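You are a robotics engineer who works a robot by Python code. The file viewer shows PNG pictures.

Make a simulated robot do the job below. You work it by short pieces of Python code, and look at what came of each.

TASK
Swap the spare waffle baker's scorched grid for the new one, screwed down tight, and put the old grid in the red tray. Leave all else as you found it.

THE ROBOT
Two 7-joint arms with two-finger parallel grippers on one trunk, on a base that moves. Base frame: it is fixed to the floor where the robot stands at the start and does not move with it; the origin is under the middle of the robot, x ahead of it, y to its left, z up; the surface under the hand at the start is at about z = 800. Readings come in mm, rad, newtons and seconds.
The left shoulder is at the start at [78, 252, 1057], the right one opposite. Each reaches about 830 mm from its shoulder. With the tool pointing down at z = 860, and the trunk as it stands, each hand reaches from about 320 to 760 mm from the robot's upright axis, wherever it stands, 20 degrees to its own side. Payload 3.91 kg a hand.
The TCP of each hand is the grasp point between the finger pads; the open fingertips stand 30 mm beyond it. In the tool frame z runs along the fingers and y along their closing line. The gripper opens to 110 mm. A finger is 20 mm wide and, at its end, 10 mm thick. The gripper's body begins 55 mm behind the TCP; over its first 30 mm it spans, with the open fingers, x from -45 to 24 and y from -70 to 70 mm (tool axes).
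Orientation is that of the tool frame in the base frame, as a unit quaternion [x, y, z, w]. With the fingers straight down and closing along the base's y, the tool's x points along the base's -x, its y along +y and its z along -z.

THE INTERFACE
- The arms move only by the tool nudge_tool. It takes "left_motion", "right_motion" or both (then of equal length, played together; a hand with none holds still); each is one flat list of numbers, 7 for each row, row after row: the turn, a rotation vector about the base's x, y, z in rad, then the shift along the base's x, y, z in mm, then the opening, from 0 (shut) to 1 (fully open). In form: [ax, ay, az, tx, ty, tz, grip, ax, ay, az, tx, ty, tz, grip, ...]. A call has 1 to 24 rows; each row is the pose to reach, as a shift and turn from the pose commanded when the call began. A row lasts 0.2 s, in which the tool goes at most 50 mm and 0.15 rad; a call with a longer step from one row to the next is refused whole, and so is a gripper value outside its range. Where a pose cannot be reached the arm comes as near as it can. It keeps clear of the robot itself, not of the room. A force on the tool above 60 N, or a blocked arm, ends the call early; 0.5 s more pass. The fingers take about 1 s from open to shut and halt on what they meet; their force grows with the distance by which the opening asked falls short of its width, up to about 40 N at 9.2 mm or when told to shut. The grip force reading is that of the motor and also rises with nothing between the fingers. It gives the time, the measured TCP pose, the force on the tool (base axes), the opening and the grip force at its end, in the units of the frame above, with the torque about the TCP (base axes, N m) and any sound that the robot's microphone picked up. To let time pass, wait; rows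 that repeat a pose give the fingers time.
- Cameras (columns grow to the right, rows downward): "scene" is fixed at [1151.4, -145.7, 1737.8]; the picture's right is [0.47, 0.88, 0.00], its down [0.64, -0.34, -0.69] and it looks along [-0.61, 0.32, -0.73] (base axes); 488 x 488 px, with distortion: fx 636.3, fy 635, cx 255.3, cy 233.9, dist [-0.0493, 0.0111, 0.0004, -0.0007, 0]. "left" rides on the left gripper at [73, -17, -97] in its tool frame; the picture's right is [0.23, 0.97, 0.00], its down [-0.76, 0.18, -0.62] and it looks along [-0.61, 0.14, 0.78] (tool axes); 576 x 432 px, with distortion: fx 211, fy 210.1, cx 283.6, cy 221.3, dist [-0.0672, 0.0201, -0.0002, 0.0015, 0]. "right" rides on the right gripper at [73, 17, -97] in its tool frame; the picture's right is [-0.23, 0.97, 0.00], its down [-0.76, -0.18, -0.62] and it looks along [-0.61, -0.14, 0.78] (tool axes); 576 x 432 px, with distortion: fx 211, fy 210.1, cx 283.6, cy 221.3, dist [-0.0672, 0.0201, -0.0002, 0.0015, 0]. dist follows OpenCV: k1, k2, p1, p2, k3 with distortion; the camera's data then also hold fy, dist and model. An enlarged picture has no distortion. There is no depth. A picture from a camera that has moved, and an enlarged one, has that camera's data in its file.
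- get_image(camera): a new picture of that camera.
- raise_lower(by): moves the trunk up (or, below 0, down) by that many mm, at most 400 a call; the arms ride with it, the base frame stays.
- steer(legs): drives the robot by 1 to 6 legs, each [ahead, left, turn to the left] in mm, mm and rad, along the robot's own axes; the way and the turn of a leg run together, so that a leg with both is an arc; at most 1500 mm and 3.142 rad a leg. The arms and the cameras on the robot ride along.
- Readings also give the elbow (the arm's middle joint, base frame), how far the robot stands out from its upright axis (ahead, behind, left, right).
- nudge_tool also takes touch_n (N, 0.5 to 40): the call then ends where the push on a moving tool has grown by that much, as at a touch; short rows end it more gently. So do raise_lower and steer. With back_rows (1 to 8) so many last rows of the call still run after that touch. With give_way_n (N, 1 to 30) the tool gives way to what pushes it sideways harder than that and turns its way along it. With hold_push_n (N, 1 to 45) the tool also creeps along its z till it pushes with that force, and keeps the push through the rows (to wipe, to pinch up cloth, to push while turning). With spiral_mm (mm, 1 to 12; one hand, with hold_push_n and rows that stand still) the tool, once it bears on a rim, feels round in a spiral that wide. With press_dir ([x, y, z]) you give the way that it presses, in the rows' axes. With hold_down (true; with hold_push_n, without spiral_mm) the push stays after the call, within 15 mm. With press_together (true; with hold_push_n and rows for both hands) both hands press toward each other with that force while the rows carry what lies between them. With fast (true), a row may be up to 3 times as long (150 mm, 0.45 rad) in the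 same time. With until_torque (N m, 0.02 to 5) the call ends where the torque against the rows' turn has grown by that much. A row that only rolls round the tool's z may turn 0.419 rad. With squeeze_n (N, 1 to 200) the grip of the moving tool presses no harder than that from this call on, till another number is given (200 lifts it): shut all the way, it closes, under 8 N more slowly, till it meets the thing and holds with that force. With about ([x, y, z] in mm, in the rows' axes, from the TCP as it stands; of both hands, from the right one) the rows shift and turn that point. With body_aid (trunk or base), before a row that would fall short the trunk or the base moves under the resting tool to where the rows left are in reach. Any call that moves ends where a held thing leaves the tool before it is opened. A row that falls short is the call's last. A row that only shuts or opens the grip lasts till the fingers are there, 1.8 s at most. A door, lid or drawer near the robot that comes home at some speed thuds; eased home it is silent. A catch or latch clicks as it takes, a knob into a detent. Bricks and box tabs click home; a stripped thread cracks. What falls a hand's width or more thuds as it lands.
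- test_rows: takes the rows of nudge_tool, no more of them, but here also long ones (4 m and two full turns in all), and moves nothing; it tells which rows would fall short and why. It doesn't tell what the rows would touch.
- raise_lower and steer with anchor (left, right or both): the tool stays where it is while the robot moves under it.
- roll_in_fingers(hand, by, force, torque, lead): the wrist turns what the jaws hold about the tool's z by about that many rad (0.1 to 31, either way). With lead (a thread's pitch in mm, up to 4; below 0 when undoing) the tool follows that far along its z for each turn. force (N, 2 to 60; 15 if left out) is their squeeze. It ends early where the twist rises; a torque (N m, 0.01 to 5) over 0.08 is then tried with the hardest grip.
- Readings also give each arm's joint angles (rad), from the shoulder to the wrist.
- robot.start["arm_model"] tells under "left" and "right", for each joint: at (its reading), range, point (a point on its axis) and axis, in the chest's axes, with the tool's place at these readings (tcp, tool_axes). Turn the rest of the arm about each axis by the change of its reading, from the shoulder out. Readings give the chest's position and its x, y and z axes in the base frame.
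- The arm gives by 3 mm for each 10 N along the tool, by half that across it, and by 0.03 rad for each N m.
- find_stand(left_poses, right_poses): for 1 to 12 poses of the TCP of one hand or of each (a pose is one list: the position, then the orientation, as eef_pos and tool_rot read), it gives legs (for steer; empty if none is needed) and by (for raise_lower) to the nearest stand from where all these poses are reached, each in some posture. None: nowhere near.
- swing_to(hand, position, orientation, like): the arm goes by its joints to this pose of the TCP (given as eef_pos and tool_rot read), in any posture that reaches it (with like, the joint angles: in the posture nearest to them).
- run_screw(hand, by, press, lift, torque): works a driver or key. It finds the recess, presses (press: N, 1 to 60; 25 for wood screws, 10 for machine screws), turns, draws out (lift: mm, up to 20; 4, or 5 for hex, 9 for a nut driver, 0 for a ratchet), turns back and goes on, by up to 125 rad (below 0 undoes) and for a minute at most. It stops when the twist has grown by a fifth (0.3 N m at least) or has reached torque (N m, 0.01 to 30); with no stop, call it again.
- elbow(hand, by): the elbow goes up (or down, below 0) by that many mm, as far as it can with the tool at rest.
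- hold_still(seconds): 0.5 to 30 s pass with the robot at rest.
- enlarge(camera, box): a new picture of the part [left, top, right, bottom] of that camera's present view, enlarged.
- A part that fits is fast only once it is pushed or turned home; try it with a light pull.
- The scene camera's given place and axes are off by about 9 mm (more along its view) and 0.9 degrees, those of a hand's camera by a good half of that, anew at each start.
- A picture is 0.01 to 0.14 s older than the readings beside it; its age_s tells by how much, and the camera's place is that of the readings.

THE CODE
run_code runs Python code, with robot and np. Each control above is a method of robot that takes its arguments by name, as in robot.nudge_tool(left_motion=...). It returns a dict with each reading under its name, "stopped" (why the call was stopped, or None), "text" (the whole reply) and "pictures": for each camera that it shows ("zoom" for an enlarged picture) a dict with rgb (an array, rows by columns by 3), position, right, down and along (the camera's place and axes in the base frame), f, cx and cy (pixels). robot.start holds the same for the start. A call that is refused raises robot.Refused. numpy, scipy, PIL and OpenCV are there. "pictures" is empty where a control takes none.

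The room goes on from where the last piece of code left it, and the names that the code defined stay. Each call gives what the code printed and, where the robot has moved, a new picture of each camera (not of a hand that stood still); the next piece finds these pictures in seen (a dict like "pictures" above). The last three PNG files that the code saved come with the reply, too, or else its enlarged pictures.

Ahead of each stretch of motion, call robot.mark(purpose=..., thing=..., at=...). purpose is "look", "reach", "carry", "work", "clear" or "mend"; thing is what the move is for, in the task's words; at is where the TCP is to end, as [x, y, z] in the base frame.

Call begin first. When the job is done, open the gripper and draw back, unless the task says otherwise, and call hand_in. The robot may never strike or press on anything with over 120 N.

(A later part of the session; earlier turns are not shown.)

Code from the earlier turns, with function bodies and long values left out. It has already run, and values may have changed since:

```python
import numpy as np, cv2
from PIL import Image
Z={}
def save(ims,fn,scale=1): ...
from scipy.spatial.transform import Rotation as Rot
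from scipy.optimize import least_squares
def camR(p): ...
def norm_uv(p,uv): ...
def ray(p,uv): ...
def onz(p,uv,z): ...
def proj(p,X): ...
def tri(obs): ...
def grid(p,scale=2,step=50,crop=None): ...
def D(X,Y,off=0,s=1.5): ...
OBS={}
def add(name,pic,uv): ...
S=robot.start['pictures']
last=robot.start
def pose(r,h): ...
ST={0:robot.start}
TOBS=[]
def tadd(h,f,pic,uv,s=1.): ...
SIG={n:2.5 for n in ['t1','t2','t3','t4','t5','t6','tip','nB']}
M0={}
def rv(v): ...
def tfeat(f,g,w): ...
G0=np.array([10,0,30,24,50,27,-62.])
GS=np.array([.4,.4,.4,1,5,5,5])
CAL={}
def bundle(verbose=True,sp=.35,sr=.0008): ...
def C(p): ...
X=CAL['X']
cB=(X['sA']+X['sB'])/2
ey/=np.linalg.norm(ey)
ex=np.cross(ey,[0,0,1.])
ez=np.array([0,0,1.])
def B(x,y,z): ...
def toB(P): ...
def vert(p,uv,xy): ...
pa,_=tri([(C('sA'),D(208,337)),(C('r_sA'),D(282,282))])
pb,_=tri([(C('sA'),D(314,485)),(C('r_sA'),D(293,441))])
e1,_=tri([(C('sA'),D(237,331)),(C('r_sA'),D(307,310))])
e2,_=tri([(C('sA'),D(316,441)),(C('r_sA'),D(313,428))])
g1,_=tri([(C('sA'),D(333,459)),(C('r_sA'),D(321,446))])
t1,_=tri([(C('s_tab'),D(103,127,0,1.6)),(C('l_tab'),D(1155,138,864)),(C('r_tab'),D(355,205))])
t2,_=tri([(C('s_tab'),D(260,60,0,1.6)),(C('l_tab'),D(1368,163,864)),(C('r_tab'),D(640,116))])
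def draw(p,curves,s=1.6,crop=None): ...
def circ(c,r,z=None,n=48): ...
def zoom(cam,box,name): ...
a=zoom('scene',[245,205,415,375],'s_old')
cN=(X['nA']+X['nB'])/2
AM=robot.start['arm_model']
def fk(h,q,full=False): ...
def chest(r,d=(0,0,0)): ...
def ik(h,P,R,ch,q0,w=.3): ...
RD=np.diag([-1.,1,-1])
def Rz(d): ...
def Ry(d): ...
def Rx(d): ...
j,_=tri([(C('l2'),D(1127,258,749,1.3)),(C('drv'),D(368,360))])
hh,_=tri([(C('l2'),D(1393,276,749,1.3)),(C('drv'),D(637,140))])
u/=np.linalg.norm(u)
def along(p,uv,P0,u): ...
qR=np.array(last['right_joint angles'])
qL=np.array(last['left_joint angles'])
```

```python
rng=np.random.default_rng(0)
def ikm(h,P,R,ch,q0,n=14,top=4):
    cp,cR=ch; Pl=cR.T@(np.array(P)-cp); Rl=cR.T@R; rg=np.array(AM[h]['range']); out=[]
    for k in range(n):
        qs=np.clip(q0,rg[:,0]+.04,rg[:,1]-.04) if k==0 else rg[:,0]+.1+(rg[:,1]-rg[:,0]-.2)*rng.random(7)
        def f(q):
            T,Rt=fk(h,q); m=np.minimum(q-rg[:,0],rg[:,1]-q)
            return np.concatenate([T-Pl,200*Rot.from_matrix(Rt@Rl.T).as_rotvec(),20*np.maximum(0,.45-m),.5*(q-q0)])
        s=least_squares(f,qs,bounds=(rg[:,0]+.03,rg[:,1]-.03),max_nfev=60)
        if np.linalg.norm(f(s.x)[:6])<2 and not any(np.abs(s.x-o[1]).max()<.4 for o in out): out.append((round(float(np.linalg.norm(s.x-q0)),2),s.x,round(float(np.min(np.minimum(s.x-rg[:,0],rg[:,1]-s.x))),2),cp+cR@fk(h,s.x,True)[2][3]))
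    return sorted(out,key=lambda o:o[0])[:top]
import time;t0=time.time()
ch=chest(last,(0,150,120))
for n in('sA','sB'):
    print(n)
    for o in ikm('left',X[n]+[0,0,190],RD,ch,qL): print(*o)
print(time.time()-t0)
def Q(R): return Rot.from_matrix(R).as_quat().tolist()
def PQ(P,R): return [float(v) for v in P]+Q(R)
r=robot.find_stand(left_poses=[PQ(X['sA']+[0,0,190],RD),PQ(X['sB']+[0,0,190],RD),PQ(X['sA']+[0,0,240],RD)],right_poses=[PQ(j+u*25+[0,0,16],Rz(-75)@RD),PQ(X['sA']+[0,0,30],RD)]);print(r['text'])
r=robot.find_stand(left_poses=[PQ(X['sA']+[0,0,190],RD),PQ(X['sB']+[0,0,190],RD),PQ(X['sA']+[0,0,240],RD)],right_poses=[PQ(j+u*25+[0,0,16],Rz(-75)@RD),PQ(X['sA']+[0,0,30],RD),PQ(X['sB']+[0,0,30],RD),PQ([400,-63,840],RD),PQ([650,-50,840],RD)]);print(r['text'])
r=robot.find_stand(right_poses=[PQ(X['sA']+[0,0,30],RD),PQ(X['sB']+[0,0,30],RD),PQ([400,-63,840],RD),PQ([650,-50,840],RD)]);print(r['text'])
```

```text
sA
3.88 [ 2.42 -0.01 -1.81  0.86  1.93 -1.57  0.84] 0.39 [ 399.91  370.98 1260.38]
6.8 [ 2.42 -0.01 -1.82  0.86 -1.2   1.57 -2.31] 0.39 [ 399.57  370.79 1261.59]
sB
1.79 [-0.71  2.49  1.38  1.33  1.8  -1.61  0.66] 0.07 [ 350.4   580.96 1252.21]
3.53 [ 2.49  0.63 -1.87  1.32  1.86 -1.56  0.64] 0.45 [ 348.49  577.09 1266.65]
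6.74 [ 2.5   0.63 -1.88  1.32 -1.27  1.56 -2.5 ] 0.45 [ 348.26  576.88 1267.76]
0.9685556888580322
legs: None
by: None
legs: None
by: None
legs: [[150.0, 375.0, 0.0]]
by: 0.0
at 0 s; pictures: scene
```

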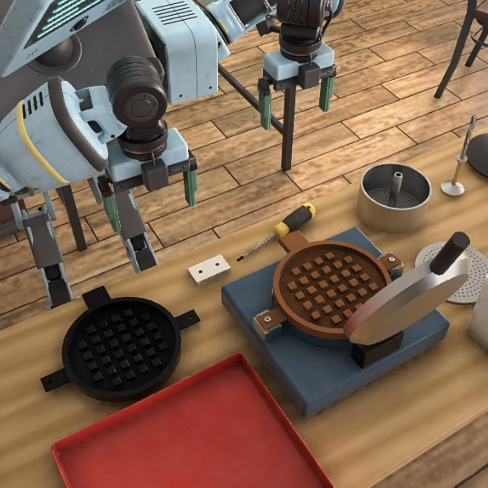

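```python
def fs(l=None,r=None):
    kw={}
    if l: kw['left_poses']=[PQ(*a) for a in l]
    if r: kw['right_poses']=[PQ(*a) for a in r]
    return robot.find_stand(**kw)['text'].replace('\n',' ')
print('LA',fs(l=[(X['sA']+[0,0,190],RD)]))
print('LA240',fs(l=[(X['sA']+[0,0,240],RD)]))
print('LB',fs(l=[(X['sB']+[0,0,190],RD)]))
print('LAB',fs(l=[(X['sA']+[0,0,190],RD),(X['sB']+[0,0,190],RD)]))
print('LAB+',fs(l=[(X['sA']+[0,0,175],RD),(X['sB']+[0,0,175],RD),(X['sA']+[0,0,215],RD),(X['sB']+[0,0,215],RD)]))
print('Rdrv',fs(r=[(j+u*25+[0,0,16],Rz(-75)@RD)]))
print('RA',fs(r=[(X['sA']+[0,0,30],RD)]))
print('RB',fs(r=[(X['sB']+[0,0,30],RD)]))
print('LAB Rdrv',fs(l=[(X['sA']+[0,0,190],RD),(X['sB']+[0,0,190],RD)],r=[(j+u*25+[0,0,16],Rz(-75)@RD)]))
print('R drvAB',fs(r=[(X['sA']+[0,0,190],RD),(X['sB']+[0,0,190],RD)]))
print('L fingAB',fs(l=[(X['sA']+[0,0,30],RD),(X['sB']+[0,0,30],RD)]))
```

```text
LA legs: [[75.0, 0.0, 0.0]] by: 100.0
LA240 legs: [[150.0, 0.0, 0.0]] by: 0.0
LB legs: [[75.0, 75.0, 0.0]] by: 0.0
LAB legs: [[150.0, 0.0, 0.0]] by: 0.0
LAB+ legs: [[150.0, 0.0, 0.0]] by: 0.0
Rdrv legs: [[75.0, 75.0, 0.0], [0.0, 0.0, 0.262]] by: 0.0
RA legs: [[150.0, 150.0, 0.0]] by: 0.0
RB legs: [[225.0, 300.0, 0.0]] by: 0.0
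LAB Rdrv legs: [[150.0, 450.0, 0.0], [0.0, 0.0, -1.047]] by: 100.0
R drvAB legs: [[225.0, 300.0, 0.0]] by: 100.0
L fingAB legs: [[75.0, 0.0, 0.0]] by: 0.0
at 0 s; pictures: scene
```

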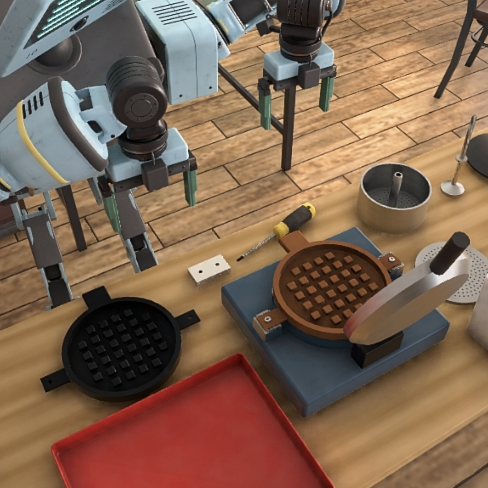

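```python
a=zoom('scene',[0,0,330,330],'s_rob')
cv=[[np.array([0,0,z]) for z in (0,1100)],circ([0,0,0],300),circ([0,0,800],200),[np.array([78,252,1057])],[np.array([365,-100,801]),np.array([322,540,801])],[np.array([61,0,1067])]]
save([draw(a,cv,2.2)],'a.png')
```

```text
at 0 s; pictures: a.png
```

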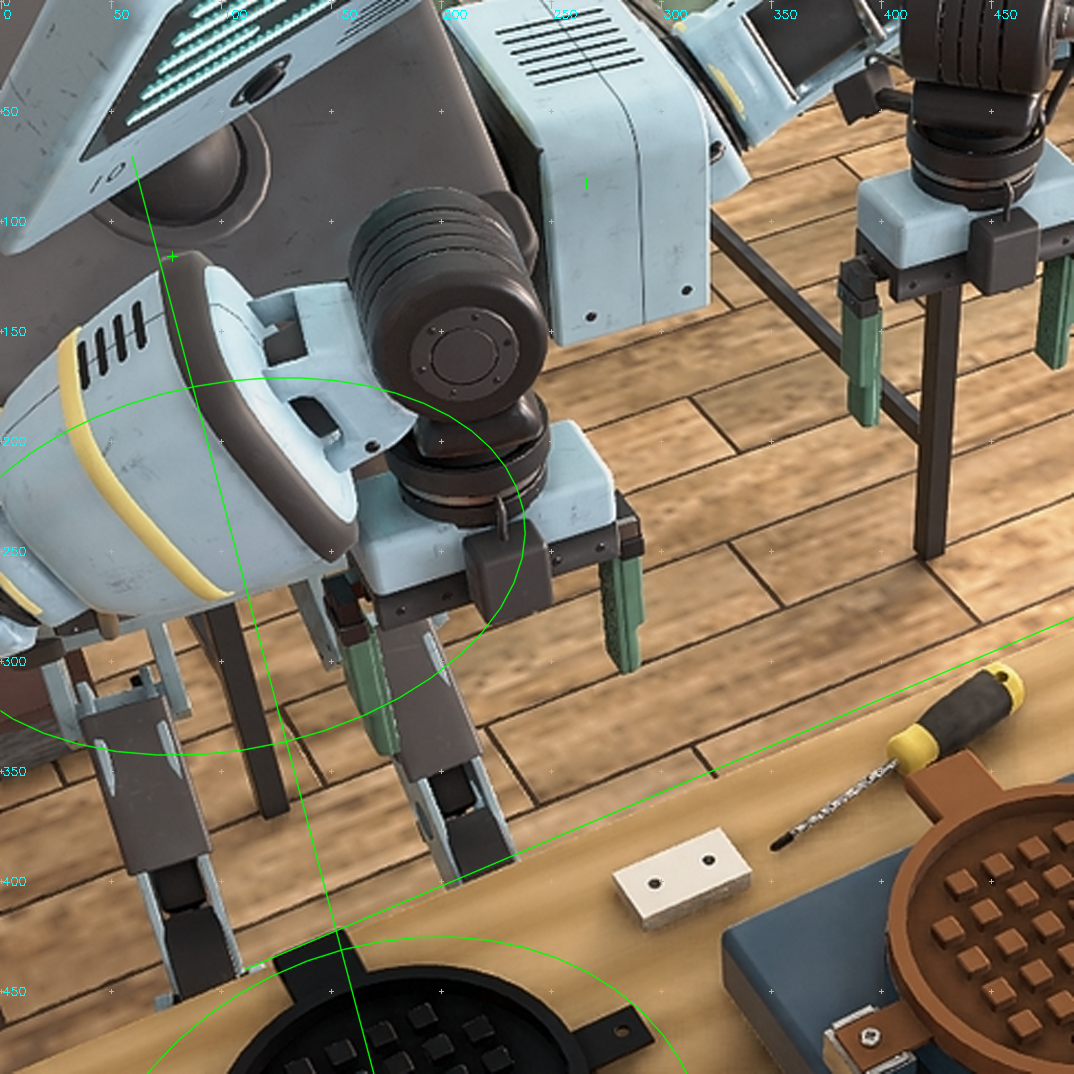

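```python
def upd(r,show=True):
    global last
    last=r; ST[max(ST)+1]=r
    if show: print(r['text'])
    return r
robot.mark(purpose='reach',thing='screwdriver',at=[394,327,834])
r=upd(robot.steer(legs=[[50,165,0]]))
print(r['pictures'].keys())
for h in('left','right'):
    p=robot.get_image(camera=h)['pictures'][h]; t,R=pose(r,h); print(R.T@(p['position']-t),M0[h][0],Rot.from_matrix(camR(p)@M0[h][1].T@R.T).as_rotvec()*1000)
```

```text
t: 2.4
left_eef_pos: [407.6, 523.9, 1078.4]
left_tool_rot: [0.0, 1.0, 0.0, 0.0]
left_force: [0.4, -0.1, 0.7]
left_ft_torque: [0.0, 0.01, -0.02]
left_grip_width: 109.8
left_grip_force: 0.0
left_joint angles: [0.499, 2.032, 0.538, 2.121, 2.201, -1.679, 0.731]
left_elbow: [163.5, 706.6, 1218.1]
right_eef_pos: [525.6, 208.6, 1077.6]
right_tool_rot: [0.0, 1.0, 0.0, 0.0]
right_force: [0.2, 0.7, 0.1]
right_ft_torque: [0.0, -0.01, 0.0]
right_grip_width: 109.9
right_grip_force: 0.1
right_joint angles: [2.382, 0.019, -1.229, 1.344, -1.396, 1.955, -1.742]
right_elbow: [450.1, -68.4, 1147.9]
trunk travel left (down, up): [-320.0, 195.0]
robot x, y, heading: [49.3, 164.8, 0.003]
stands out: [522.0, 312.0, 624.0, 315.0]
chest position: [111.2, 164.2, 1067.5]
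chest axes: [[0.8428, -0.0002, -0.5382], [0.0, 1.0, -0.0005], [0.5382, 0.0004, 0.8428]]
dict_keys([])
[ 74.5 -16.5 -96.3] [  74.5  -16.6 -100. ] [-0.5  -0.16  0.45]
[ 71.   16.  -96.2] [ 72.3  16.6 -96.9] [-1.88 -0.42  1.5 ]
at 2 s; pictures: scene, right, left
```

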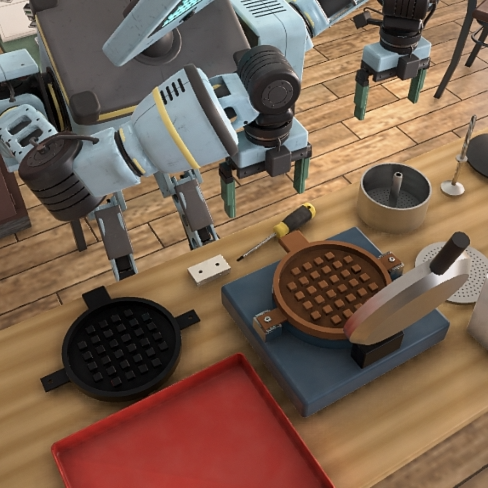

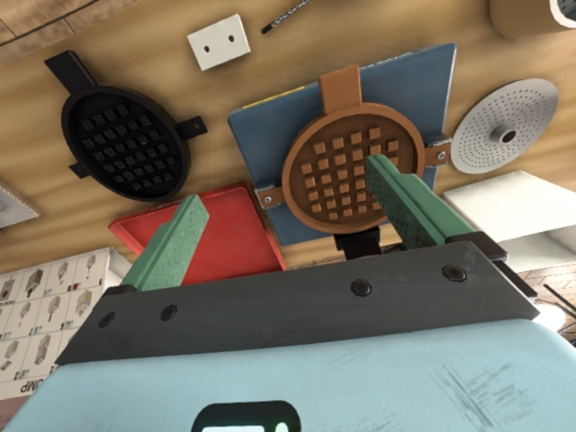

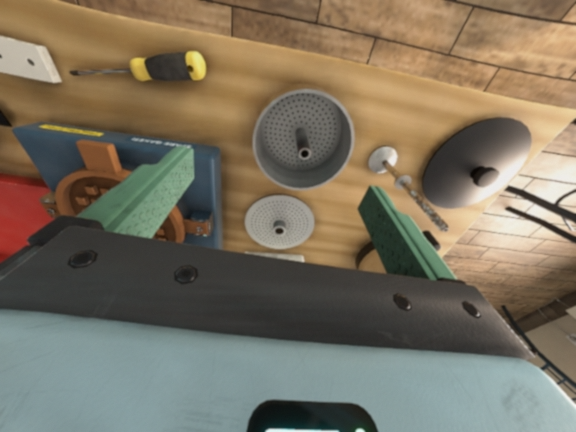

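```python
def full(cam):
    p=dict(S[cam]); p['st']=max(ST); p['cam']=cam; return p
def zat(cam,P,name=None,w=None):
    uv=proj(C(full(cam)),P); W,H=(488,488) if cam=='scene' else (576,432)
    w=w or W/6; h=w*H/W
    x0=np.clip(uv[0]-w/2,0,W-w); y0=np.clip(uv[1]-h/2,0,H-h)
    name=name or f'{cam[0]}{max(ST)}_{len(Z)}'
    zoom(cam,[x0,y0,x0+w,y0+h],name); Z[name]['name']=name; return name
def ortho(pn,P,half=15,s=10,a=None,b=None,deco=True,rings=(),gain=1):
    # picture right = a (default -y... as seen from the robot), up = b (default +x)
    a=np.array([0,-1.,0]) if a is None else a; b=np.array([1.,0,0]) if b is None else b
    q=C(pn); hw,hh=(half,half) if np.isscalar(half) else half; n=int(2*hw*s)+1; m=int(2*hh*s)+1
    I,J=np.meshgrid((np.arange(n)-n//2)/s,(m//2-np.arange(m))/s)
    Pw=np.array(P)+I[...,None]*a+J[...,None]*b; c=(Pw-q['position'])@camR(q)
    im=cv2.remap(np.ascontiguousarray(q['rgb']).astype(np.uint8),(q['cx']+q['f']*c[...,0]/c[...,2]).astype(np.float32),(q['cy']+q['f']*c[...,1]/c[...,2]).astype(np.float32),cv2.INTER_CUBIC)
    if gain!=1: im=(255*(im/255.)**(1/gain)).astype(np.uint8)
    if deco:
        cv2.drawMarker(im,(n//2,m//2),(0,255,0),0,9,1)
        for r_ in rings: cv2.circle(im,(n//2*16,m//2*16),int(r_*s*16),(0,255,0),1,cv2.LINE_AA,4)
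        cv2.putText(im,str(pn if isinstance(pn,str) else ''),(3,12),0,.4,(0,255,255),1)
    return im
def holefit(pn,P,half=9,s=10,bright=False):
    im=cv2.GaussianBlur(ortho(pn,P,half,s,deco=False).astype(np.float32).mean(2),(0,0),1)
    bg=np.median(np.concatenate([im[0],im[-1],im[:,0],im[:,-1]]))
    m=(im<bg*.82).astype(np.uint8); cs,_=cv2.findContours(m,cv2.RETR_EXTERNAL,cv2.CHAIN_APPROX_NONE); c=max(cs,key=cv2.contourArea)
    (x,y),(d1,d2),_=cv2.fitEllipse(c); n=im.shape[0]//2
    return np.array(P)+np.array([(n-y)/s,-(x-n)/s,0]),d1/s,d2/s
def tile(ims,nc,fn):
    h=max(i.shape[0] for i in ims);w=max(i.shape[1] for i in ims)
    ims=[np.pad(i,((0,h-i.shape[0]),(0,w-i.shape[1]),(0,0))) for i in ims]
    while len(ims)%nc: ims.append(np.zeros_like(ims[0]))
    Image.fromarray(np.vstack([np.hstack(ims[i:i+nc]) for i in range(0,len(ims),nc)])).save(fn)
X=CAL['X']
for cam in('right','left'):
    pn=zat(cam,(X['h1']+X['h2'])/2)
    for n in('h1','h2'):
        try:
            P,d1,d2=holefit(pn,X[n]); print(cam,n,P-X[n],d1,d2)
            if abs(d1-d2)<1: add(n,pn,proj(C(pn),P))
        except Exception as e: print(e)
for pn in('r_blk','l_blk','blk'):
    for n in('h1','h2'):
        P,d1,d2=holefit(pn,X[n]); print(pn,n,P-X[n],d1,d2); add(n,pn,proj(C(pn),P))
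T=[(n,zat(c,X[n]),X[n].copy()) for c,n in[('right','sA'),('right','sB'),('left','sB'),('right','nA'),('right','nB')]]+[(n,p,X[n].copy()) for n,p in[('sA','sA'),('sB','sB'),('sA','r_sA'),('sB','r_sB'),('nB','new')]]
tile([ortho(p,P,10,15,rings=(5 if n[0]=='s' else 3.75,),gain=1 if n[0]=='s' else 1.8)[:300,:300] for n,p,P in T],5,'a.png')
ims=[]
def toolpts(h,st=None):
    st=max(ST) if st is None else st
    t,R=CAL['P'].get((h,st)) or pose(ST[st],h)
    return {f:t+R@tfeat(f,CAL['g'],ST[st][h+'_grip_width']) for f in [('c',a,b) for a in(1,-1) for b in(1,-1)]+[('b',a,i) for a in(1,-1) for i in range(4)]}
for h in('right','left'):
    pn=zat('scene',pose(last,h)[0]+[0,0,25],'s1_'+h,w=105); ims.append(draw(Z[pn],[[P] for f,P in toolpts(h).items() if f[:2]!=('b',1)],1.6))
save(ims,'b.png')
pn=zat('left',j+u*30,'l1_drv',w=150); save([grid(Z[pn],1.5)],'c.png')
```

```text
right h1 [-0.4   0.95  0.  ] 7.526531982421875 7.77331314086914
right h2 [-0.42  0.98  0.  ] 7.504666137695312 7.659370422363281
left h1 [-1.22 -3.47  0.  ] 14.048147583007813 19.176177978515625
left h2 [0.22 0.93 0.  ] 6.9795082092285154 7.687981414794922
r_blk h1 [ 0.05 -0.03  0.  ] 7.553265380859375 7.872459411621094
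r_blk h2 [ 0.04 -0.05  0.  ] 7.601837921142578 7.966686248779297
l_blk h1 [-0.07  0.18  0.  ] 7.236009979248047 7.764559173583985
l_blk h2 [-0.06  0.09  0.  ] 7.350005340576172 7.7256019592285154
blk h1 [-0.05  0.07  0.  ] 7.661027526855468 8.032987976074219
blk h2 [-0.05  0.01  0.  ] 7.709282684326172 8.026949310302735
at 2 s; pictures: a.png, b.png, c.png
```

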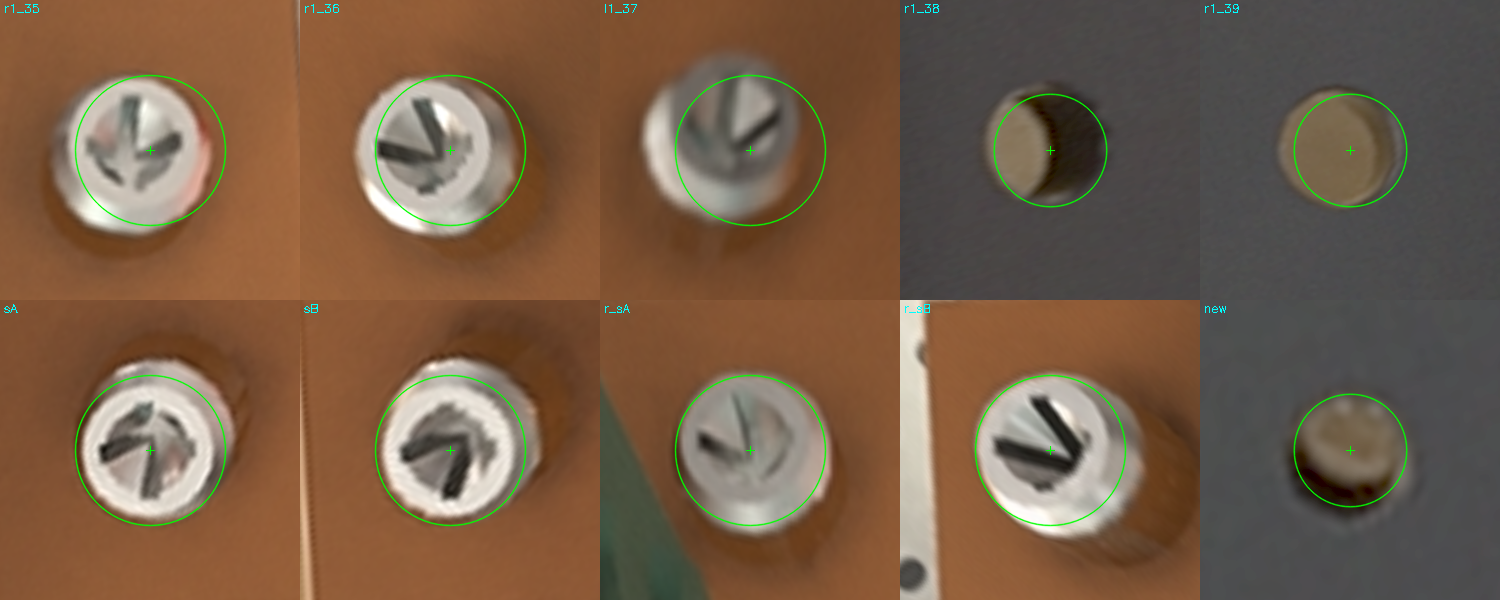

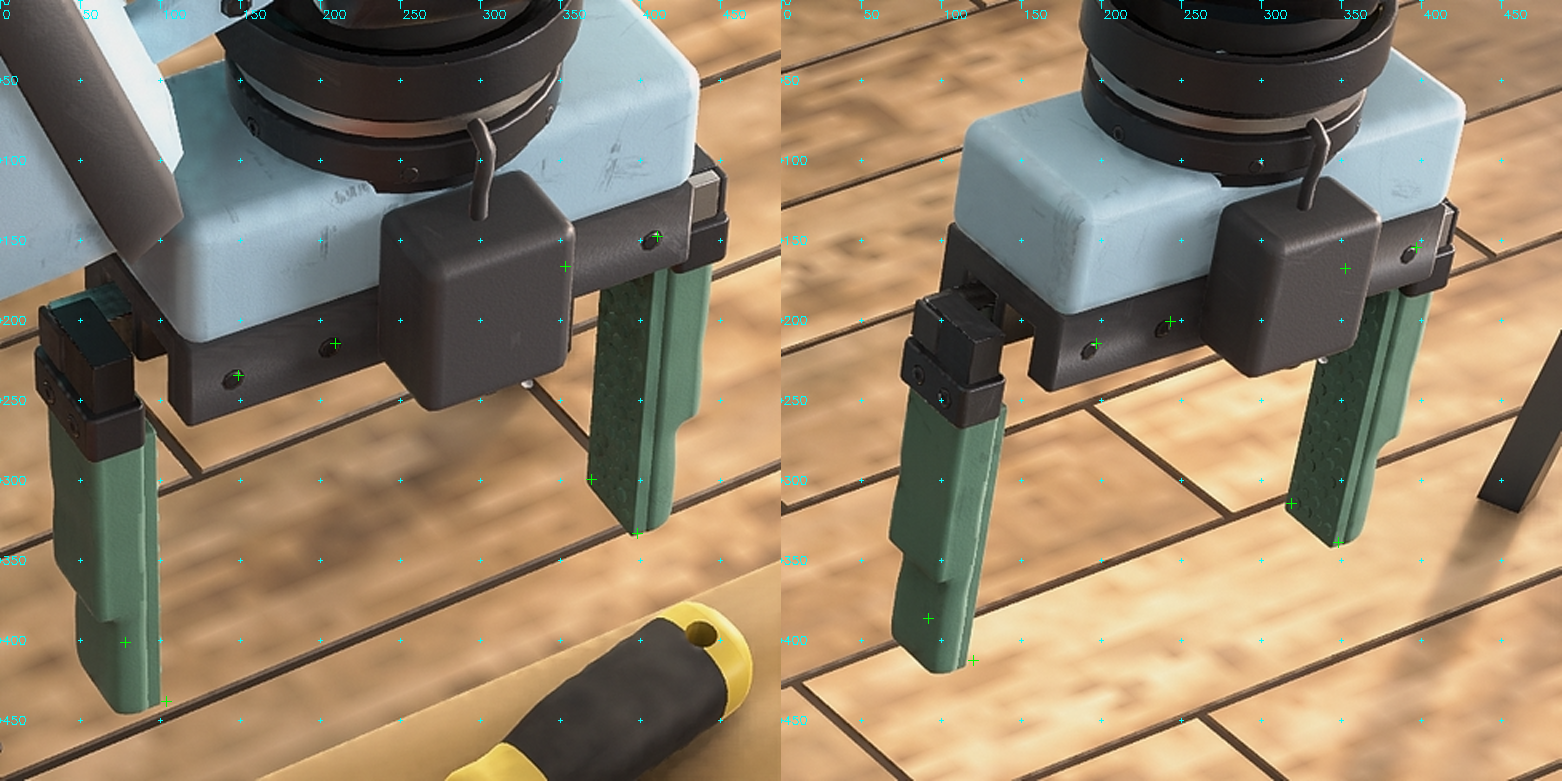

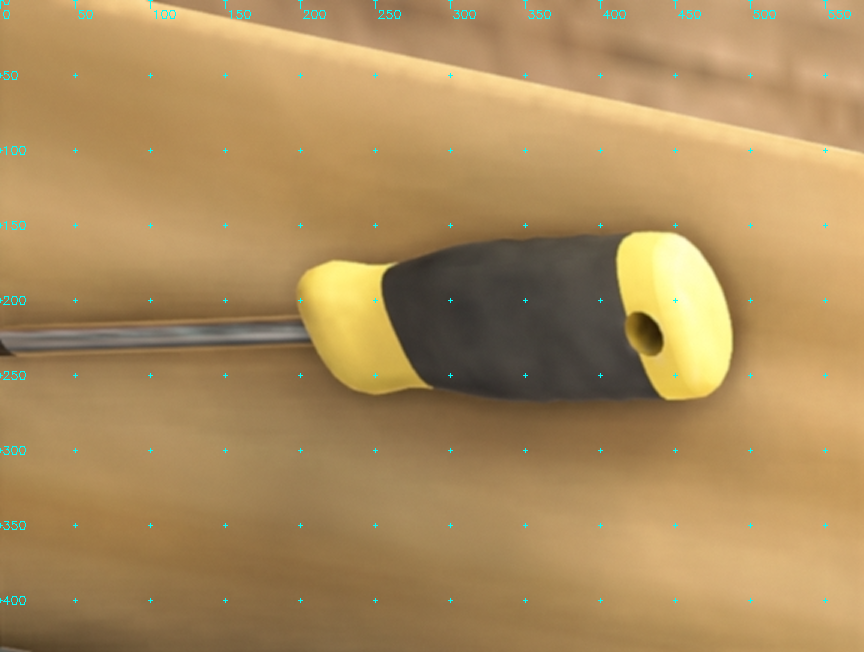

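```python
def oadd(n,pn,P,xy,s=15,c=150):
    add(n,pn,proj(C(pn),P+np.array([(c-xy[1])/s,-(xy[0]-c)/s,0])))
for (n,p,P),xy in zip(T,[(133,141),(127,142),(133,120),(143,143),(137,147),(148,153),(149,153),(146,138),(140,141),(147,156)]): oadd(n,p,P,xy)
SIG['nB']=1
for i,xy in[(0,(231,380)),(1,(328,349)),(3,(651,240))]: tadd('right',('b',-1,i),'s1_right',D(*xy,0,1.6))
for i,xy in[(0,(1088,351)),(1,(1162,329)),(3,(1408,255))]: tadd('left',('b',-1,i),'s1_left',D(*xy,781,1.6))
tadd('right',('c',1,1),'s1_right',D(586,484,0,1.6),1.5);tadd('right',('c',-1,1),'s1_right',D(632,536,0,1.6),1.5);tadd('right',('c',-1,-1),'s1_right',D(160,705,0,1.6),1.5)
tadd('left',('c',1,1),'s1_left',D(1284,509,781,1.6),1.5);tadd('left',('c',-1,1),'s1_left',D(1331,548,781,1.6),1.5);tadd('left',('c',-1,-1),'s1_left',D(966,666,781,1.6),1.5)
add('hang','l2',D(1393,276,749,1.3));add('hang','drv',D(637,140));add('hang','l1_drv',D(644,333));SIG['hang']=2
bundle(sp=.6,sr=.0012)
X=CAL['X']
j,_=tri([(C('l2'),D(1127,258,749,1.3)),(C('drv'),D(368,360))]);u=(j-X['tip']);u/=np.linalg.norm(u);print(j,u)
for xy in [(335,261),(375,394),(500,240),(520,400),(650,231),(680,399),(733,330)]: print(xy,along(C('l1_drv'),D(*xy),j,u))
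for xy in [(350,310),(425,258),(478,340),(520,170),(600,270),(610,110),(680,220)]: print(xy,along(C('drv'),D(*xy),j,u))
```

```text
cost 33.100687109348506 g [  9.68   0.8   29.86  23.29  45.98  25.23 -64.17]
scene [  4.11   3.13 -11.  ] [  8.74   2.02 -10.65] sd [1.63 1.25 1.82] [1.36 1.08 1.01]
left [-12.14   3.6    9.09] [-2.03 -8.94  8.27] sd [0.29 0.1  0.51] [1.76 1.03 0.76]
right [-3.78  0.62  4.96] [-6.32  5.55  5.93] sd [0.3 0.1 0.5] [1.71 0.93 0.79]
('left', 0) [-0.31  1.09  0.67] [-0.07  0.01  0.16]
('left', 1) [-0.04 -0.46 -0.64] [ 0.09  0.26 -0.04]
('right', 0) [-0.01  0.1   0.17] [-0.05 -0.28 -0.05]
('right', 1) [ 0.33 -0.55 -0.13] [ 0.35 -0.44 -0.1 ]
h1 [424.16 130.39 813.84] [0.55 0.49 0.85]
h2 [422.04 166.28 813.88] [0.54 0.46 0.83]
b_nn [405.46 111.42 813.71] [0.56 0.52 0.86]
b_np [401.4  182.71 814.06] [0.56 0.47 0.86]
b_pp [440.97 185.07 813.99] [0.55 0.47 0.85]
b_pn [445.16 113.78 813.84] [0.56 0.52 0.86]
tip [425.25 205.56 806.23] [0.71 0.65 1.27]
sA [627.62 162.11 892.93] [0.59 0.48 0.72]
sB [612.62 417.11 893.16] [0.57 0.55 0.75]
nB [512.69  71.21 813.25] [0.61 0.63 1.01]
nA [ 527.63 -184.01  813.28] [0.72 1.02 0.94]
t1 [562.5  251.78 896.31] [0.96 0.76 1.13]
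t2 [561.27 274.96 896.61] [0.96 0.77 1.14]
t3 [560.35 298.06 896.32] [0.75 0.69 1.02]
t4 [558.99 321.58 896.42] [0.74 0.71 1.  ]
t5 [587.21 229.63 896.41] [0.98 0.77 1.13]
t6 [580.72 346.61 896.56] [0.99 0.83 1.18]
hang [381.12 390.19 831.79] [0.66 0.65 1.18]
res ('right', ('c', 1, 1), 's_rf') [ 0.64 -2.87]
[400.22 303.8  810.99] [-0.25  0.97  0.05]
(335, 261) (np.float64(9.4), np.float64(13.2))
(375, 394) (np.float64(6.6), np.float64(13.6))
(500, 240) (np.float64(52.8), np.float64(15.8))
(520, 400) (np.float64(45.1), np.float64(16.0))
(650, 231) (np.float64(90.5), np.float64(16.3))
(680, 399) (np.float64(87.8), np.float64(16.9))
(733, 330) (np.float64(105.3), np.float64(3.2))
(350, 310) (np.float64(3.7), np.float64(12.7))
(425, 258) (np.float64(29.1), np.float64(12.7))
(478, 340) (np.float64(28.2), np.float64(11.5))
(520, 170) (np.float64(65.5), np.float64(17.4))
(600, 270) (np.float64(68.0), np.float64(14.7))
(610, 110) (np.float64(97.0), np.float64(17.1))
(680, 220) (np.float64(95.4), np.float64(16.0))
at 2 s; pictures: none, as the robot has not moved
```

```python
from scipy.spatial.transform import Slerp
from scipy.ndimage import gaussian_filter1d
CMD={h:[CAL['P'][(h,1)][0].copy(),RD.copy(),1.0] for h in('left','right')}
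def dense(h,wps,blend=.06):
    W=[tuple(CMD[h])]
    for w in wps:
        P,R,g=(list(w)+[None,None])[:3]; W.append((W[-1][0] if P is None else np.array(P,float),W[-1][1] if R is None else R,W[-1][2] if g is None else g))
    L=[max(np.linalg.norm(b[0]-a[0])/50,np.linalg.norm(Rot.from_matrix(b[1]@a[1].T).as_rotvec())/.15,1e-3) for a,b in zip(W,W[1:])]
    s=np.concatenate([[0],np.cumsum(L)]); ss=np.linspace(0,s[-1],401)
    P=np.array([np.interp(ss,s,[w[0][i] for w in W]) for i in range(3)]).T
    if len(W)>2 and blend:
        k=150; Pp=np.vstack([2*P[0]-P[k:0:-1],P,2*P[-1]-P[-2:-k-2:-1]]); P=gaussian_filter1d(Pp,min(30,blend*400),axis=0)[k:-k]
    return P,Slerp(s,Rot.from_matrix([w[1] for w in W]))(ss),np.interp(ss,s,[w[2] for w in W]),s[-1]
def mkrows(left=None,right=None,n=None,v=.7,hold=0,blend=.04):
    ds={h:dense(h,w,blend) for h,w in(('left',left),('right',right)) if w}
    L=max(d[3] for d in ds.values()); n=n or int(min(24-hold,max(2,np.ceil(L/v+1.5))))
    wt=np.minimum(1,np.minimum(np.arange(n)+.7,n-np.arange(n)-.3)/2.2); f=np.cumsum(wt)/wt.sum()
    out={}
    for h,(P,R,g,_) in ds.items():
        idx=np.round(f*400).astype(int).tolist()+[400]*hold
        out[h+'_motion']=[float(x) for i in idx for x in [*(R[i]*Rot.from_matrix(CMD[h][1]).inv()).as_rotvec(),*(P[i]-CMD[h][0]),g[i]]]
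    return out,{h:[d[0][-1].copy(),d[1][400].as_matrix(),float(d[2][-1])] for h,d in ds.items()}
def brief(r,hs):
    print('t',r['t'],'stopped:',r['stopped'])
    for h in hs: print(' ',h,r[h+'_eef_pos'],r[h+'_tool_rot'],'F',r[h+'_force'],'T',r[h+'_ft_torque'],'w',r[h+'_grip_width'],'gf',r[h+'_grip_force'],'q',r[h+'_joint angles'],'cmd',CMD[h][0],'rot err',Rot.from_matrix(pose(r,h)[1]@CMD[h][1].T).as_rotvec()*1000)
    print('  chest',r['chest position'])
    for ln in r['text'].split('\n'):
        if ln.split(':')[0] not in robot.start: print('  >>',ln)
def go(left=None,right=None,n=None,v=.7,hold=0,test=False,blend=.04,**kw):
    rows,end=mkrows(left,right,n,v,hold,blend)
    if test: print(robot.test_rows(**rows)['text']); return
    r=upd(robot.nudge_tool(**rows,**kw),False)
    for h in end:
        CMD[h]=end[h]
        if r['stopped'] or 'hold_push_n' in kw or 'give_way_n' in kw: CMD[h][0]=pose(r,h)[0]
    brief(r,list(end)); return r
yaw=np.degrees(np.arctan2(u[1],u[0]))-180
Rdrv=Rz(yaw)@RD; Pdrv=j+u*20; Pdrv[2]=834; print(yaw,Pdrv)
go(right=[(Pdrv+[0,0,70],Rdrv,.55),(Pdrv,)],test=True)
ch=chest(last); qR=np.array(last['right_joint angles']);qL=np.array(last['left_joint angles'])
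qd=ik('right',Pdrv,Rdrv,ch,qR);print(qd)
for n in('sA','sB'):
    for o in ikm('left',X[n]+[0,0,195],RD,ch,qL,top=2): print(n,*o)
qB=np.array([2.6,.6,-1.87,1.2,1.86,-1.7,.64])
for P in([430,260,1030],[470,260,1060],[450,220,1000]):
  for yw in(-90,-76):
    for pit in(0,25,45):
        Rr=Rz(yw)@Ry(pit)@RD; uh=Rr[:,0]; G=np.array(P)+Rr[:,2]*22
        Rl=np.array([np.cross(Rr[:,2],-uh),Rr[:,2],-uh]).T
        a=ik('right',P,Rr,ch,qd[0]); b=ikm('left',G+uh*55,Rl,ch,qB,n=3,top=1)
        print(P,yw,pit,uh,'R',*a,'| L',*(b[0] if b else []))
```

```text
-75.707336605378 [395.28 323.16 834.  ]
every row is in reach
(array([ 1.92, -0.24, -1.5 ,  1.59, -1.78,  1.7 , -0.02]), 0.0, 0.17, array([437.71,  19.2 , 991.17]))
sA 3.97 [ 2.66 -0.01 -1.79  0.9   2.11 -1.72  0.9 ] 0.28 [ 420.22  382.78 1215.22]
sA 6.82 [ 2.66 -0.01 -1.79  0.91 -1.03  1.72 -2.24] 0.29 [ 419.92  382.76 1215.77]
sB 1.4 [-0.35  2.51  1.2   1.38  2.07 -1.71  0.69] 0.05 [ 361.6   589.56 1221.06]
sB 3.57 [ 2.7   0.65 -1.78  1.38  1.98 -1.78  0.73] 0.22 [ 371.47  594.06 1200.67]
[430, 260, 1030] -90 0 [-0.  1.  0.] R [ 2.23 -0.11 -1.16  1.6  -1.46  1.97  0.19] 0.0 0.04 [ 453.15  -22.92 1098.75] | L 2.79 [ 0.91  1.03 -0.3   2.29  2.41 -0.82  0.55] 0.22 [215.33 697.7  899.18]
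[430, 260, 1030] -90 25 [-0.    0.91  0.42] R [ 2.05  0.06 -1.02  1.87 -1.6   1.69  0.2 ] 0.0 0.32 [ 461.79  -81.9  1041.48] | L 1.88 [ 2.01  1.3  -1.22  2.3   2.41 -0.84  0.78] 0.21 [ 244.21  729.45 1051.63]
[430, 260, 1030] -90 45 [-0.    0.71  0.71] R [ 1.84  0.16 -0.92  2.05 -1.74  1.46  0.16] 0.0 0.47 [ 450.65 -117.14  974.88] | L 1.52 [ 2.51  1.15 -1.52  2.25  2.28 -1.06  1.08] 0.26 [ 279.27  708.14 1116.13]
[430, 260, 1030] -76 0 [-0.24  0.97  0.  ] R [ 2.22 -0.12 -1.15  1.6  -1.47  1.97 -0.06] 0.0 0.03 [ 453.23  -21.89 1096.41] | L
[430, 260, 1030] -76 25 [-0.22  0.88  0.42] R [ 2.03  0.05 -1.01  1.8  -1.52  1.7  -0.07] 0.0 0.3 [ 461.44  -78.13 1036.61] | L
[430, 260, 1030] -76 45 [-0.17  0.69  0.71] R [ 1.82  0.14 -0.89  1.93 -1.56  1.48 -0.13] 0.0 0.52 [ 450.19 -110.75  971.13] | L 1.79 [ 2.52  1.21 -1.47  2.4   2.08 -0.99  1.47] 0.12 [ 262.92  716.58 1113.36]
[470, 260, 1060] -90 0 [-0.  1.  0.] R [ 2.31 -0.12 -1.16  1.42 -1.45  1.98  0.03] 0.0 0.03 [ 448.34  -21.47 1125.16] | L 2.52 [ 1.15  0.99 -0.41  2.16  2.41 -0.87  0.62] 0.35 [256.83 686.92 909.06]
[470, 260, 1060] -90 25 [-0.    0.91  0.42] R [ 2.11  0.05 -1.    1.7  -1.56  1.71  0.07] 0.0 0.3 [ 462.    -79.37 1064.58] | L 1.72 [ 2.04  1.19 -1.16  2.14  2.41 -0.94  0.82] 0.37 [ 277.62  714.96 1053.26]
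[470, 260, 1060] -90 45 [-0.    0.71  0.71] R [ 1.91  0.15 -0.88  1.88 -1.66  1.47  0.05] 0.0 0.53 [ 456.34 -114.09 1000.41] | L 1.36 [ 2.44  1.06 -1.4   2.07  2.29 -1.18  1.06] 0.44 [ 307.86  691.3  1116.83]
[470, 260, 1060] -76 0 [-0.24  0.97  0.  ] R [ 2.31 -0.12 -1.16  1.42 -1.45  1.98 -0.22] 0.0 0.03 [ 448.34  -21.47 1125.16] | L 2.77 [ 1.12  1.23 -0.51  2.38  2.41 -0.45  0.63] 0.14 [215.96 725.16 964.63]
[470, 260, 1060] -76 25 [-0.22  0.88  0.42] R [ 2.1   0.03 -0.98  1.63 -1.48  1.74 -0.2 ] 0.0 0.27 [ 461.84  -72.81 1060.31] | L 1.84 [ 2.42  1.31 -1.55  2.33  2.26 -0.66  1.09] 0.18 [ 236.8   730.56 1088.08]
[470, 260, 1060] -76 45 [-0.17  0.69  0.71] R [ 1.9   0.11 -0.85  1.76 -1.5   1.53 -0.24] 0.0 0.48 [ 456.37 -102.85  996.63] | L 1.6 [ 2.52  1.12 -1.43  2.22  2.13 -1.07  1.4 ] 0.29 [ 286.48  702.59 1123.81]
[450, 220, 1000] -90 0 [-0.  1.  0.] R [ 2.17  0.02 -1.19  1.71 -1.49  1.94  0.14] 0.0 0.07 [ 460.94  -67.06 1077.06] | L 2.5 [ 1.13  1.01 -0.65  2.23  2.41 -0.69  0.43] 0.28 [250.11 688.81 906.84]
[450, 220, 1000] -90 25 [-0.    0.91  0.42] R [ 1.98  0.2  -1.04  1.94 -1.6   1.66  0.12] 0.0 0.35 [ 457.53 -127.56 1017.96] | L 1.77 [ 2.1   1.17 -1.43  2.27  2.32 -0.7   0.79] 0.24 [ 285.8   710.74 1054.54]
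[450, 220, 1000] -90 45 [-0.    0.71  0.71] R [ 1.76  0.3  -0.91  2.09 -1.7   1.43  0.05] 0.0 0.42 [ 436.45 -163.87  953.16] | L 1.53 [ 2.3   1.02 -1.41  2.22  2.1  -1.02  1.18] 0.29 [ 325.21  683.42 1093.48]
[450, 220, 1000] -76 0 [-0.24  0.97  0.  ] R [ 2.16  0.02 -1.19  1.71 -1.49  1.95 -0.1 ] 0.0 0.06 [ 461.    -66.29 1075.14] | L 2.69 [ 1.22  1.21 -0.88  2.44  2.41 -0.24  0.41] 0.08 [228.41 719.05 957.36]
[450, 220, 1000] -76 25 [-0.22  0.88  0.42] R [ 1.96  0.18 -1.02  1.88 -1.52  1.68 -0.15] 0.0 0.32 [ 457.58 -122.61 1013.86] | L 2.03 [ 2.41  1.24 -1.76  2.47  1.94 -0.43  1.29] 0.05 [ 259.49  721.85 1087.32]
[450, 220, 1000] -76 45 [-0.17  0.69  0.71] R [ 1.75  0.27 -0.88  1.97 -1.53  1.47 -0.24] 0.0 0.53 [ 437.59 -153.45  949.52] | L 1.89 [ 2.19  1.04 -1.24  2.38  1.83 -1.03  1.63] 0.14 [ 320.63  688.53 1076.35]
at 2 s; pictures: scene
```

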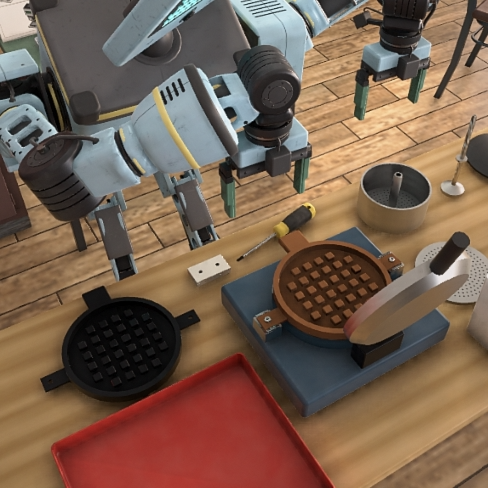

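```python
robot.mark(purpose='reach',thing='screwdriver',at=Pdrv.tolist())
go(right=[(Pdrv+[5,-5,110],Rdrv,.55),(Pdrv+[0,0,50],)])
pn=zat('right',j+u*20,'r2_drv',w=260)
pb=zat('scene',pose(last,'right')[0]+[0,0,10],'s2_right',w=110)
save([draw(Z[pn],[[j-u*101,j+u*103],[j+u*20]],1.5),draw(Z[pb],[[P] for f,P in toolpts('right').items() if f[:2]!=('b',1)],1.6)],'a.png')
```

```text
t 6.3 stopped: None
  right [395.0, 322.4, 884.7] [0.613, 0.79, -0.002, 0.001] F [0.7, -0.4, -0.6] T [-0.02, 0.0, 0.01] w 61.8 gf 0.0 q [2.211, -0.232, -1.574, 1.595, -1.499, 1.552, 0.005] cmd [395.28 323.16 884.  ] rot err [-4.39  0.88  1.54]
  chest [111.2, 163.8, 1067.3]
  >> right joints allow a turn about the tool's z of: [1.047, -2.967]
at 6 s; pictures: scene, right, a.png
```

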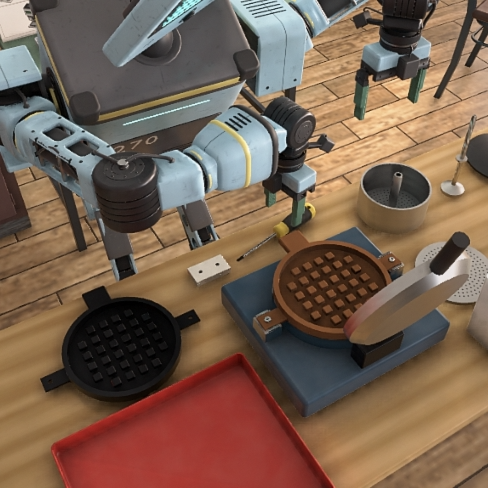

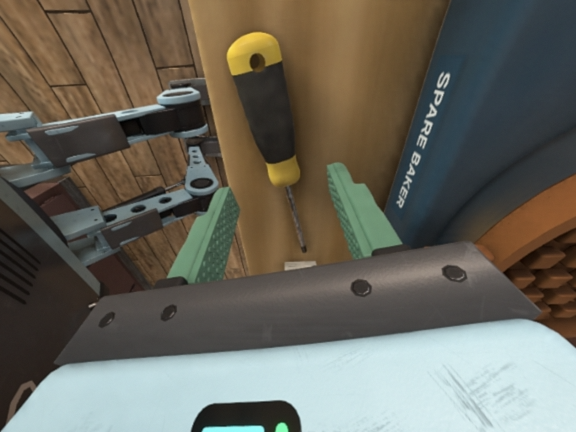

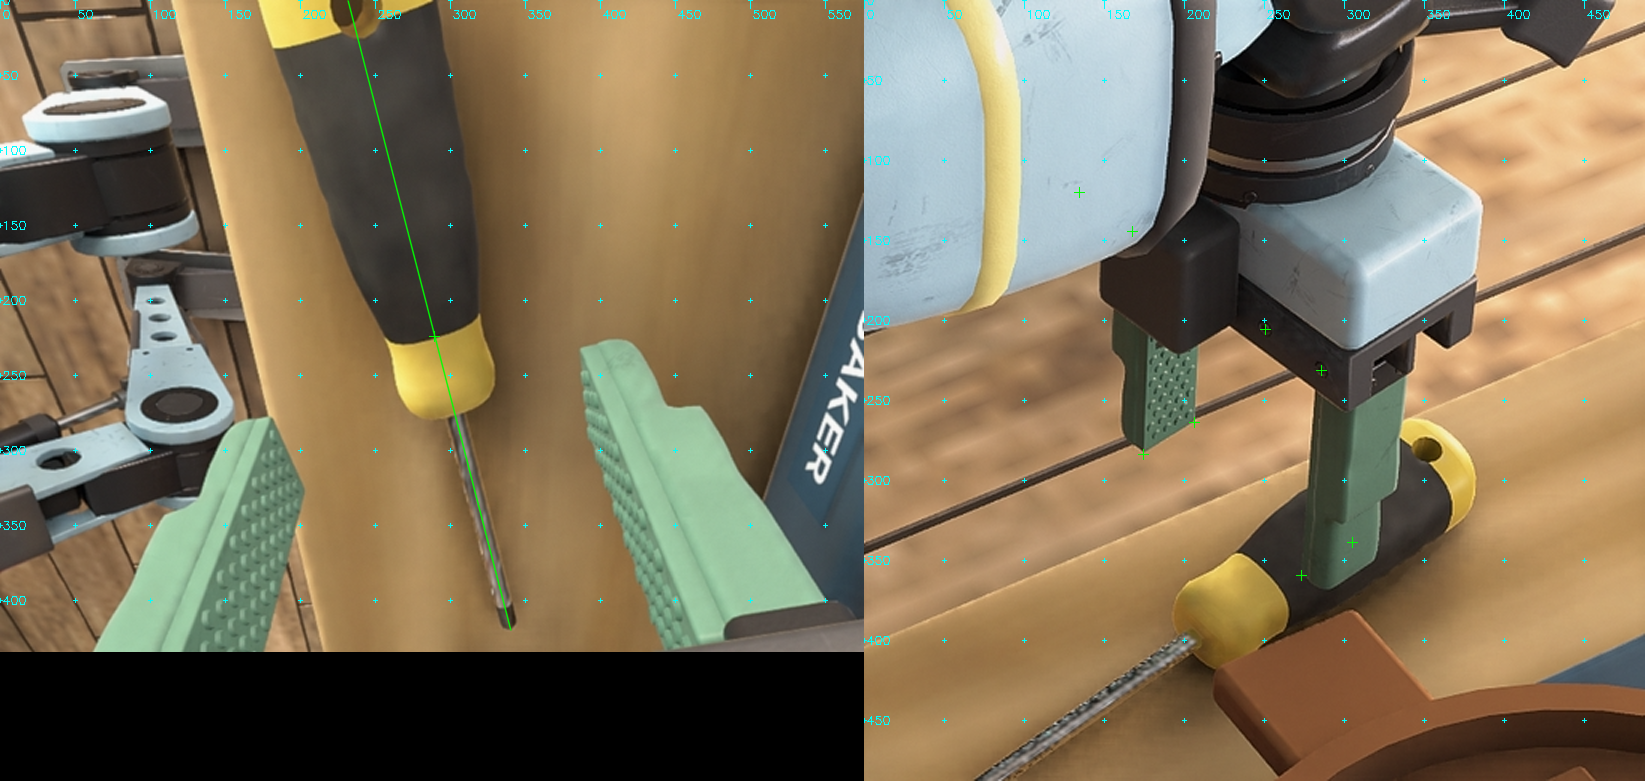

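```python
tadd('right',('c',-1,-1),'s2_right',D(1144,452,864,1.6),1.5);tadd('right',('c',1,-1),'s2_right',D(1196,420,864,1.6),1.5)
go(right=[(Pdrv,)],n=4)
go(right=[(None,None,0)],n=1)
pn=zat('right',j+u*45,'r3_drv',w=300)
save([draw(Z[pn],[[j-u*101,j+u*103],[j+u*20]],1.5)],'a.png')
```

```text
t 7.5 stopped: None
  right [396.8, 322.0, 835.7] [0.613, 0.79, -0.002, 0.001] F [-0.1, -1.0, -0.3] T [-0.02, -0.02, 0.0] w 61.8 gf 0.1 q [2.136, -0.236, -1.662, 1.59, -1.574, 1.484, 0.003] cmd [395.28 323.16 834.  ] rot err [-4.39  0.88  1.54]
  chest [111.2, 163.8, 1067.3]
  >> right joints allow a turn about the tool's z of: [2.967, -2.967]
t 8.2 stopped: None
  right [396.3, 322.3, 835.7] [0.614, 0.789, -0.002, 0.002] F [-0.9, -0.4, 0.7] T [0.01, -0.02, 0.03] w 26.5 gf 40.3 q [2.136, -0.237, -1.662, 1.59, -1.574, 1.484, 0.005] cmd [395.28 323.16 834.  ] rot err [-5.61 -0.7  -1.27]
  chest [111.2, 163.8, 1067.2]
  >> left_mean force: [-0.07, -0.18, -0.34]
  >> right_mean force: [0.5, -0.1, 0.02]
  >> right joints allow a turn about the tool's z of: [2.967, -2.967]
at 8 s; pictures: scene, right, a.png
```

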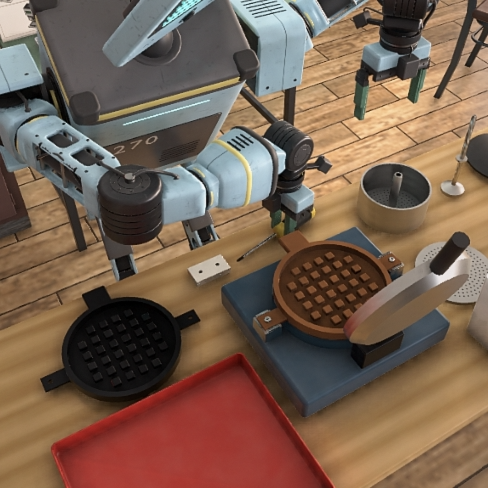

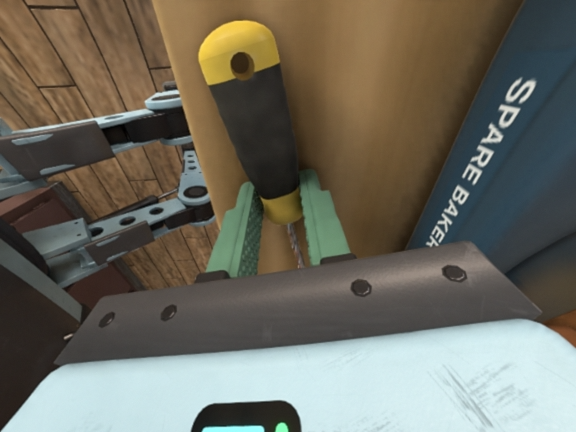

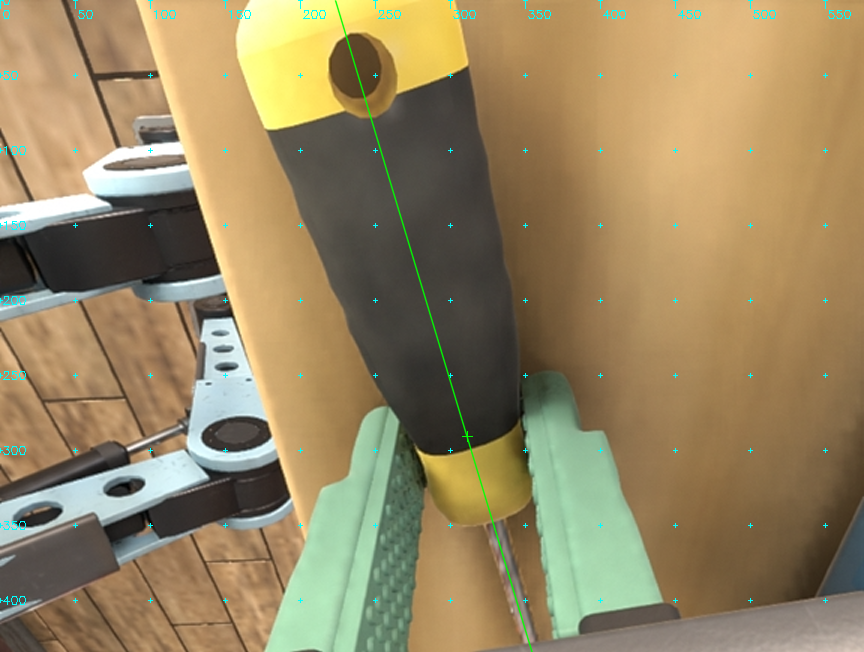

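```python
t,R=pose(last,'right'); jR=R.T@(j-t); uR=R.T@u; print(jR,uR); pick_pose=(t.copy(),R.copy()); j0=j.copy(); u0=u.copy()
Pho=np.array([470,260,1050.]); Rho=Rz(-90)@Ry(45)@RD
robot.mark(purpose='carry',thing='screwdriver',at=Pho.tolist())
go(right=[(Pdrv+[0,0,100],),(Pho,Rho)])
t,R=pose(last,'right'); j=t+R@jR; u=R@uR
pn=zat('right',j+u*55,'r4_drv',w=320)
pl=zat('left',j,'l4_drv',w=260)
ps=zat('scene',j,'s4_drv',w=150)
ax=[[j-u*101,j+u*103],[j]]
save([draw(Z[pn],ax,1.5),draw(Z[pl],ax,1.5)],'a.png')
save([draw(Z[ps],ax+[[P] for f,P in toolpts('right').items() if f[0]=='c'],2)],'b.png')
```

```text
[-18.75  -0.73  24.81] [ 1.   -0.   -0.05]
t 11.1 stopped: None
  right [470.5, 259.5, 1051.0] [0.655, 0.652, 0.271, -0.269] F [0.1, -0.2, -0.5] T [0.01, -0.01, -0.03] w 26.4 gf 39.8 q [2.072, 0.272, -1.101, 1.894, -1.529, 1.234, 0.056] cmd [ 470.  260. 1050.] rot err [-1.8  -0.99 -5.  ]
  chest [110.6, 163.9, 1068.7]
  >> right joints allow a turn about the tool's z of: [2.967, -2.967]
at 11 s; pictures: scene, right, a.png, b.png
```

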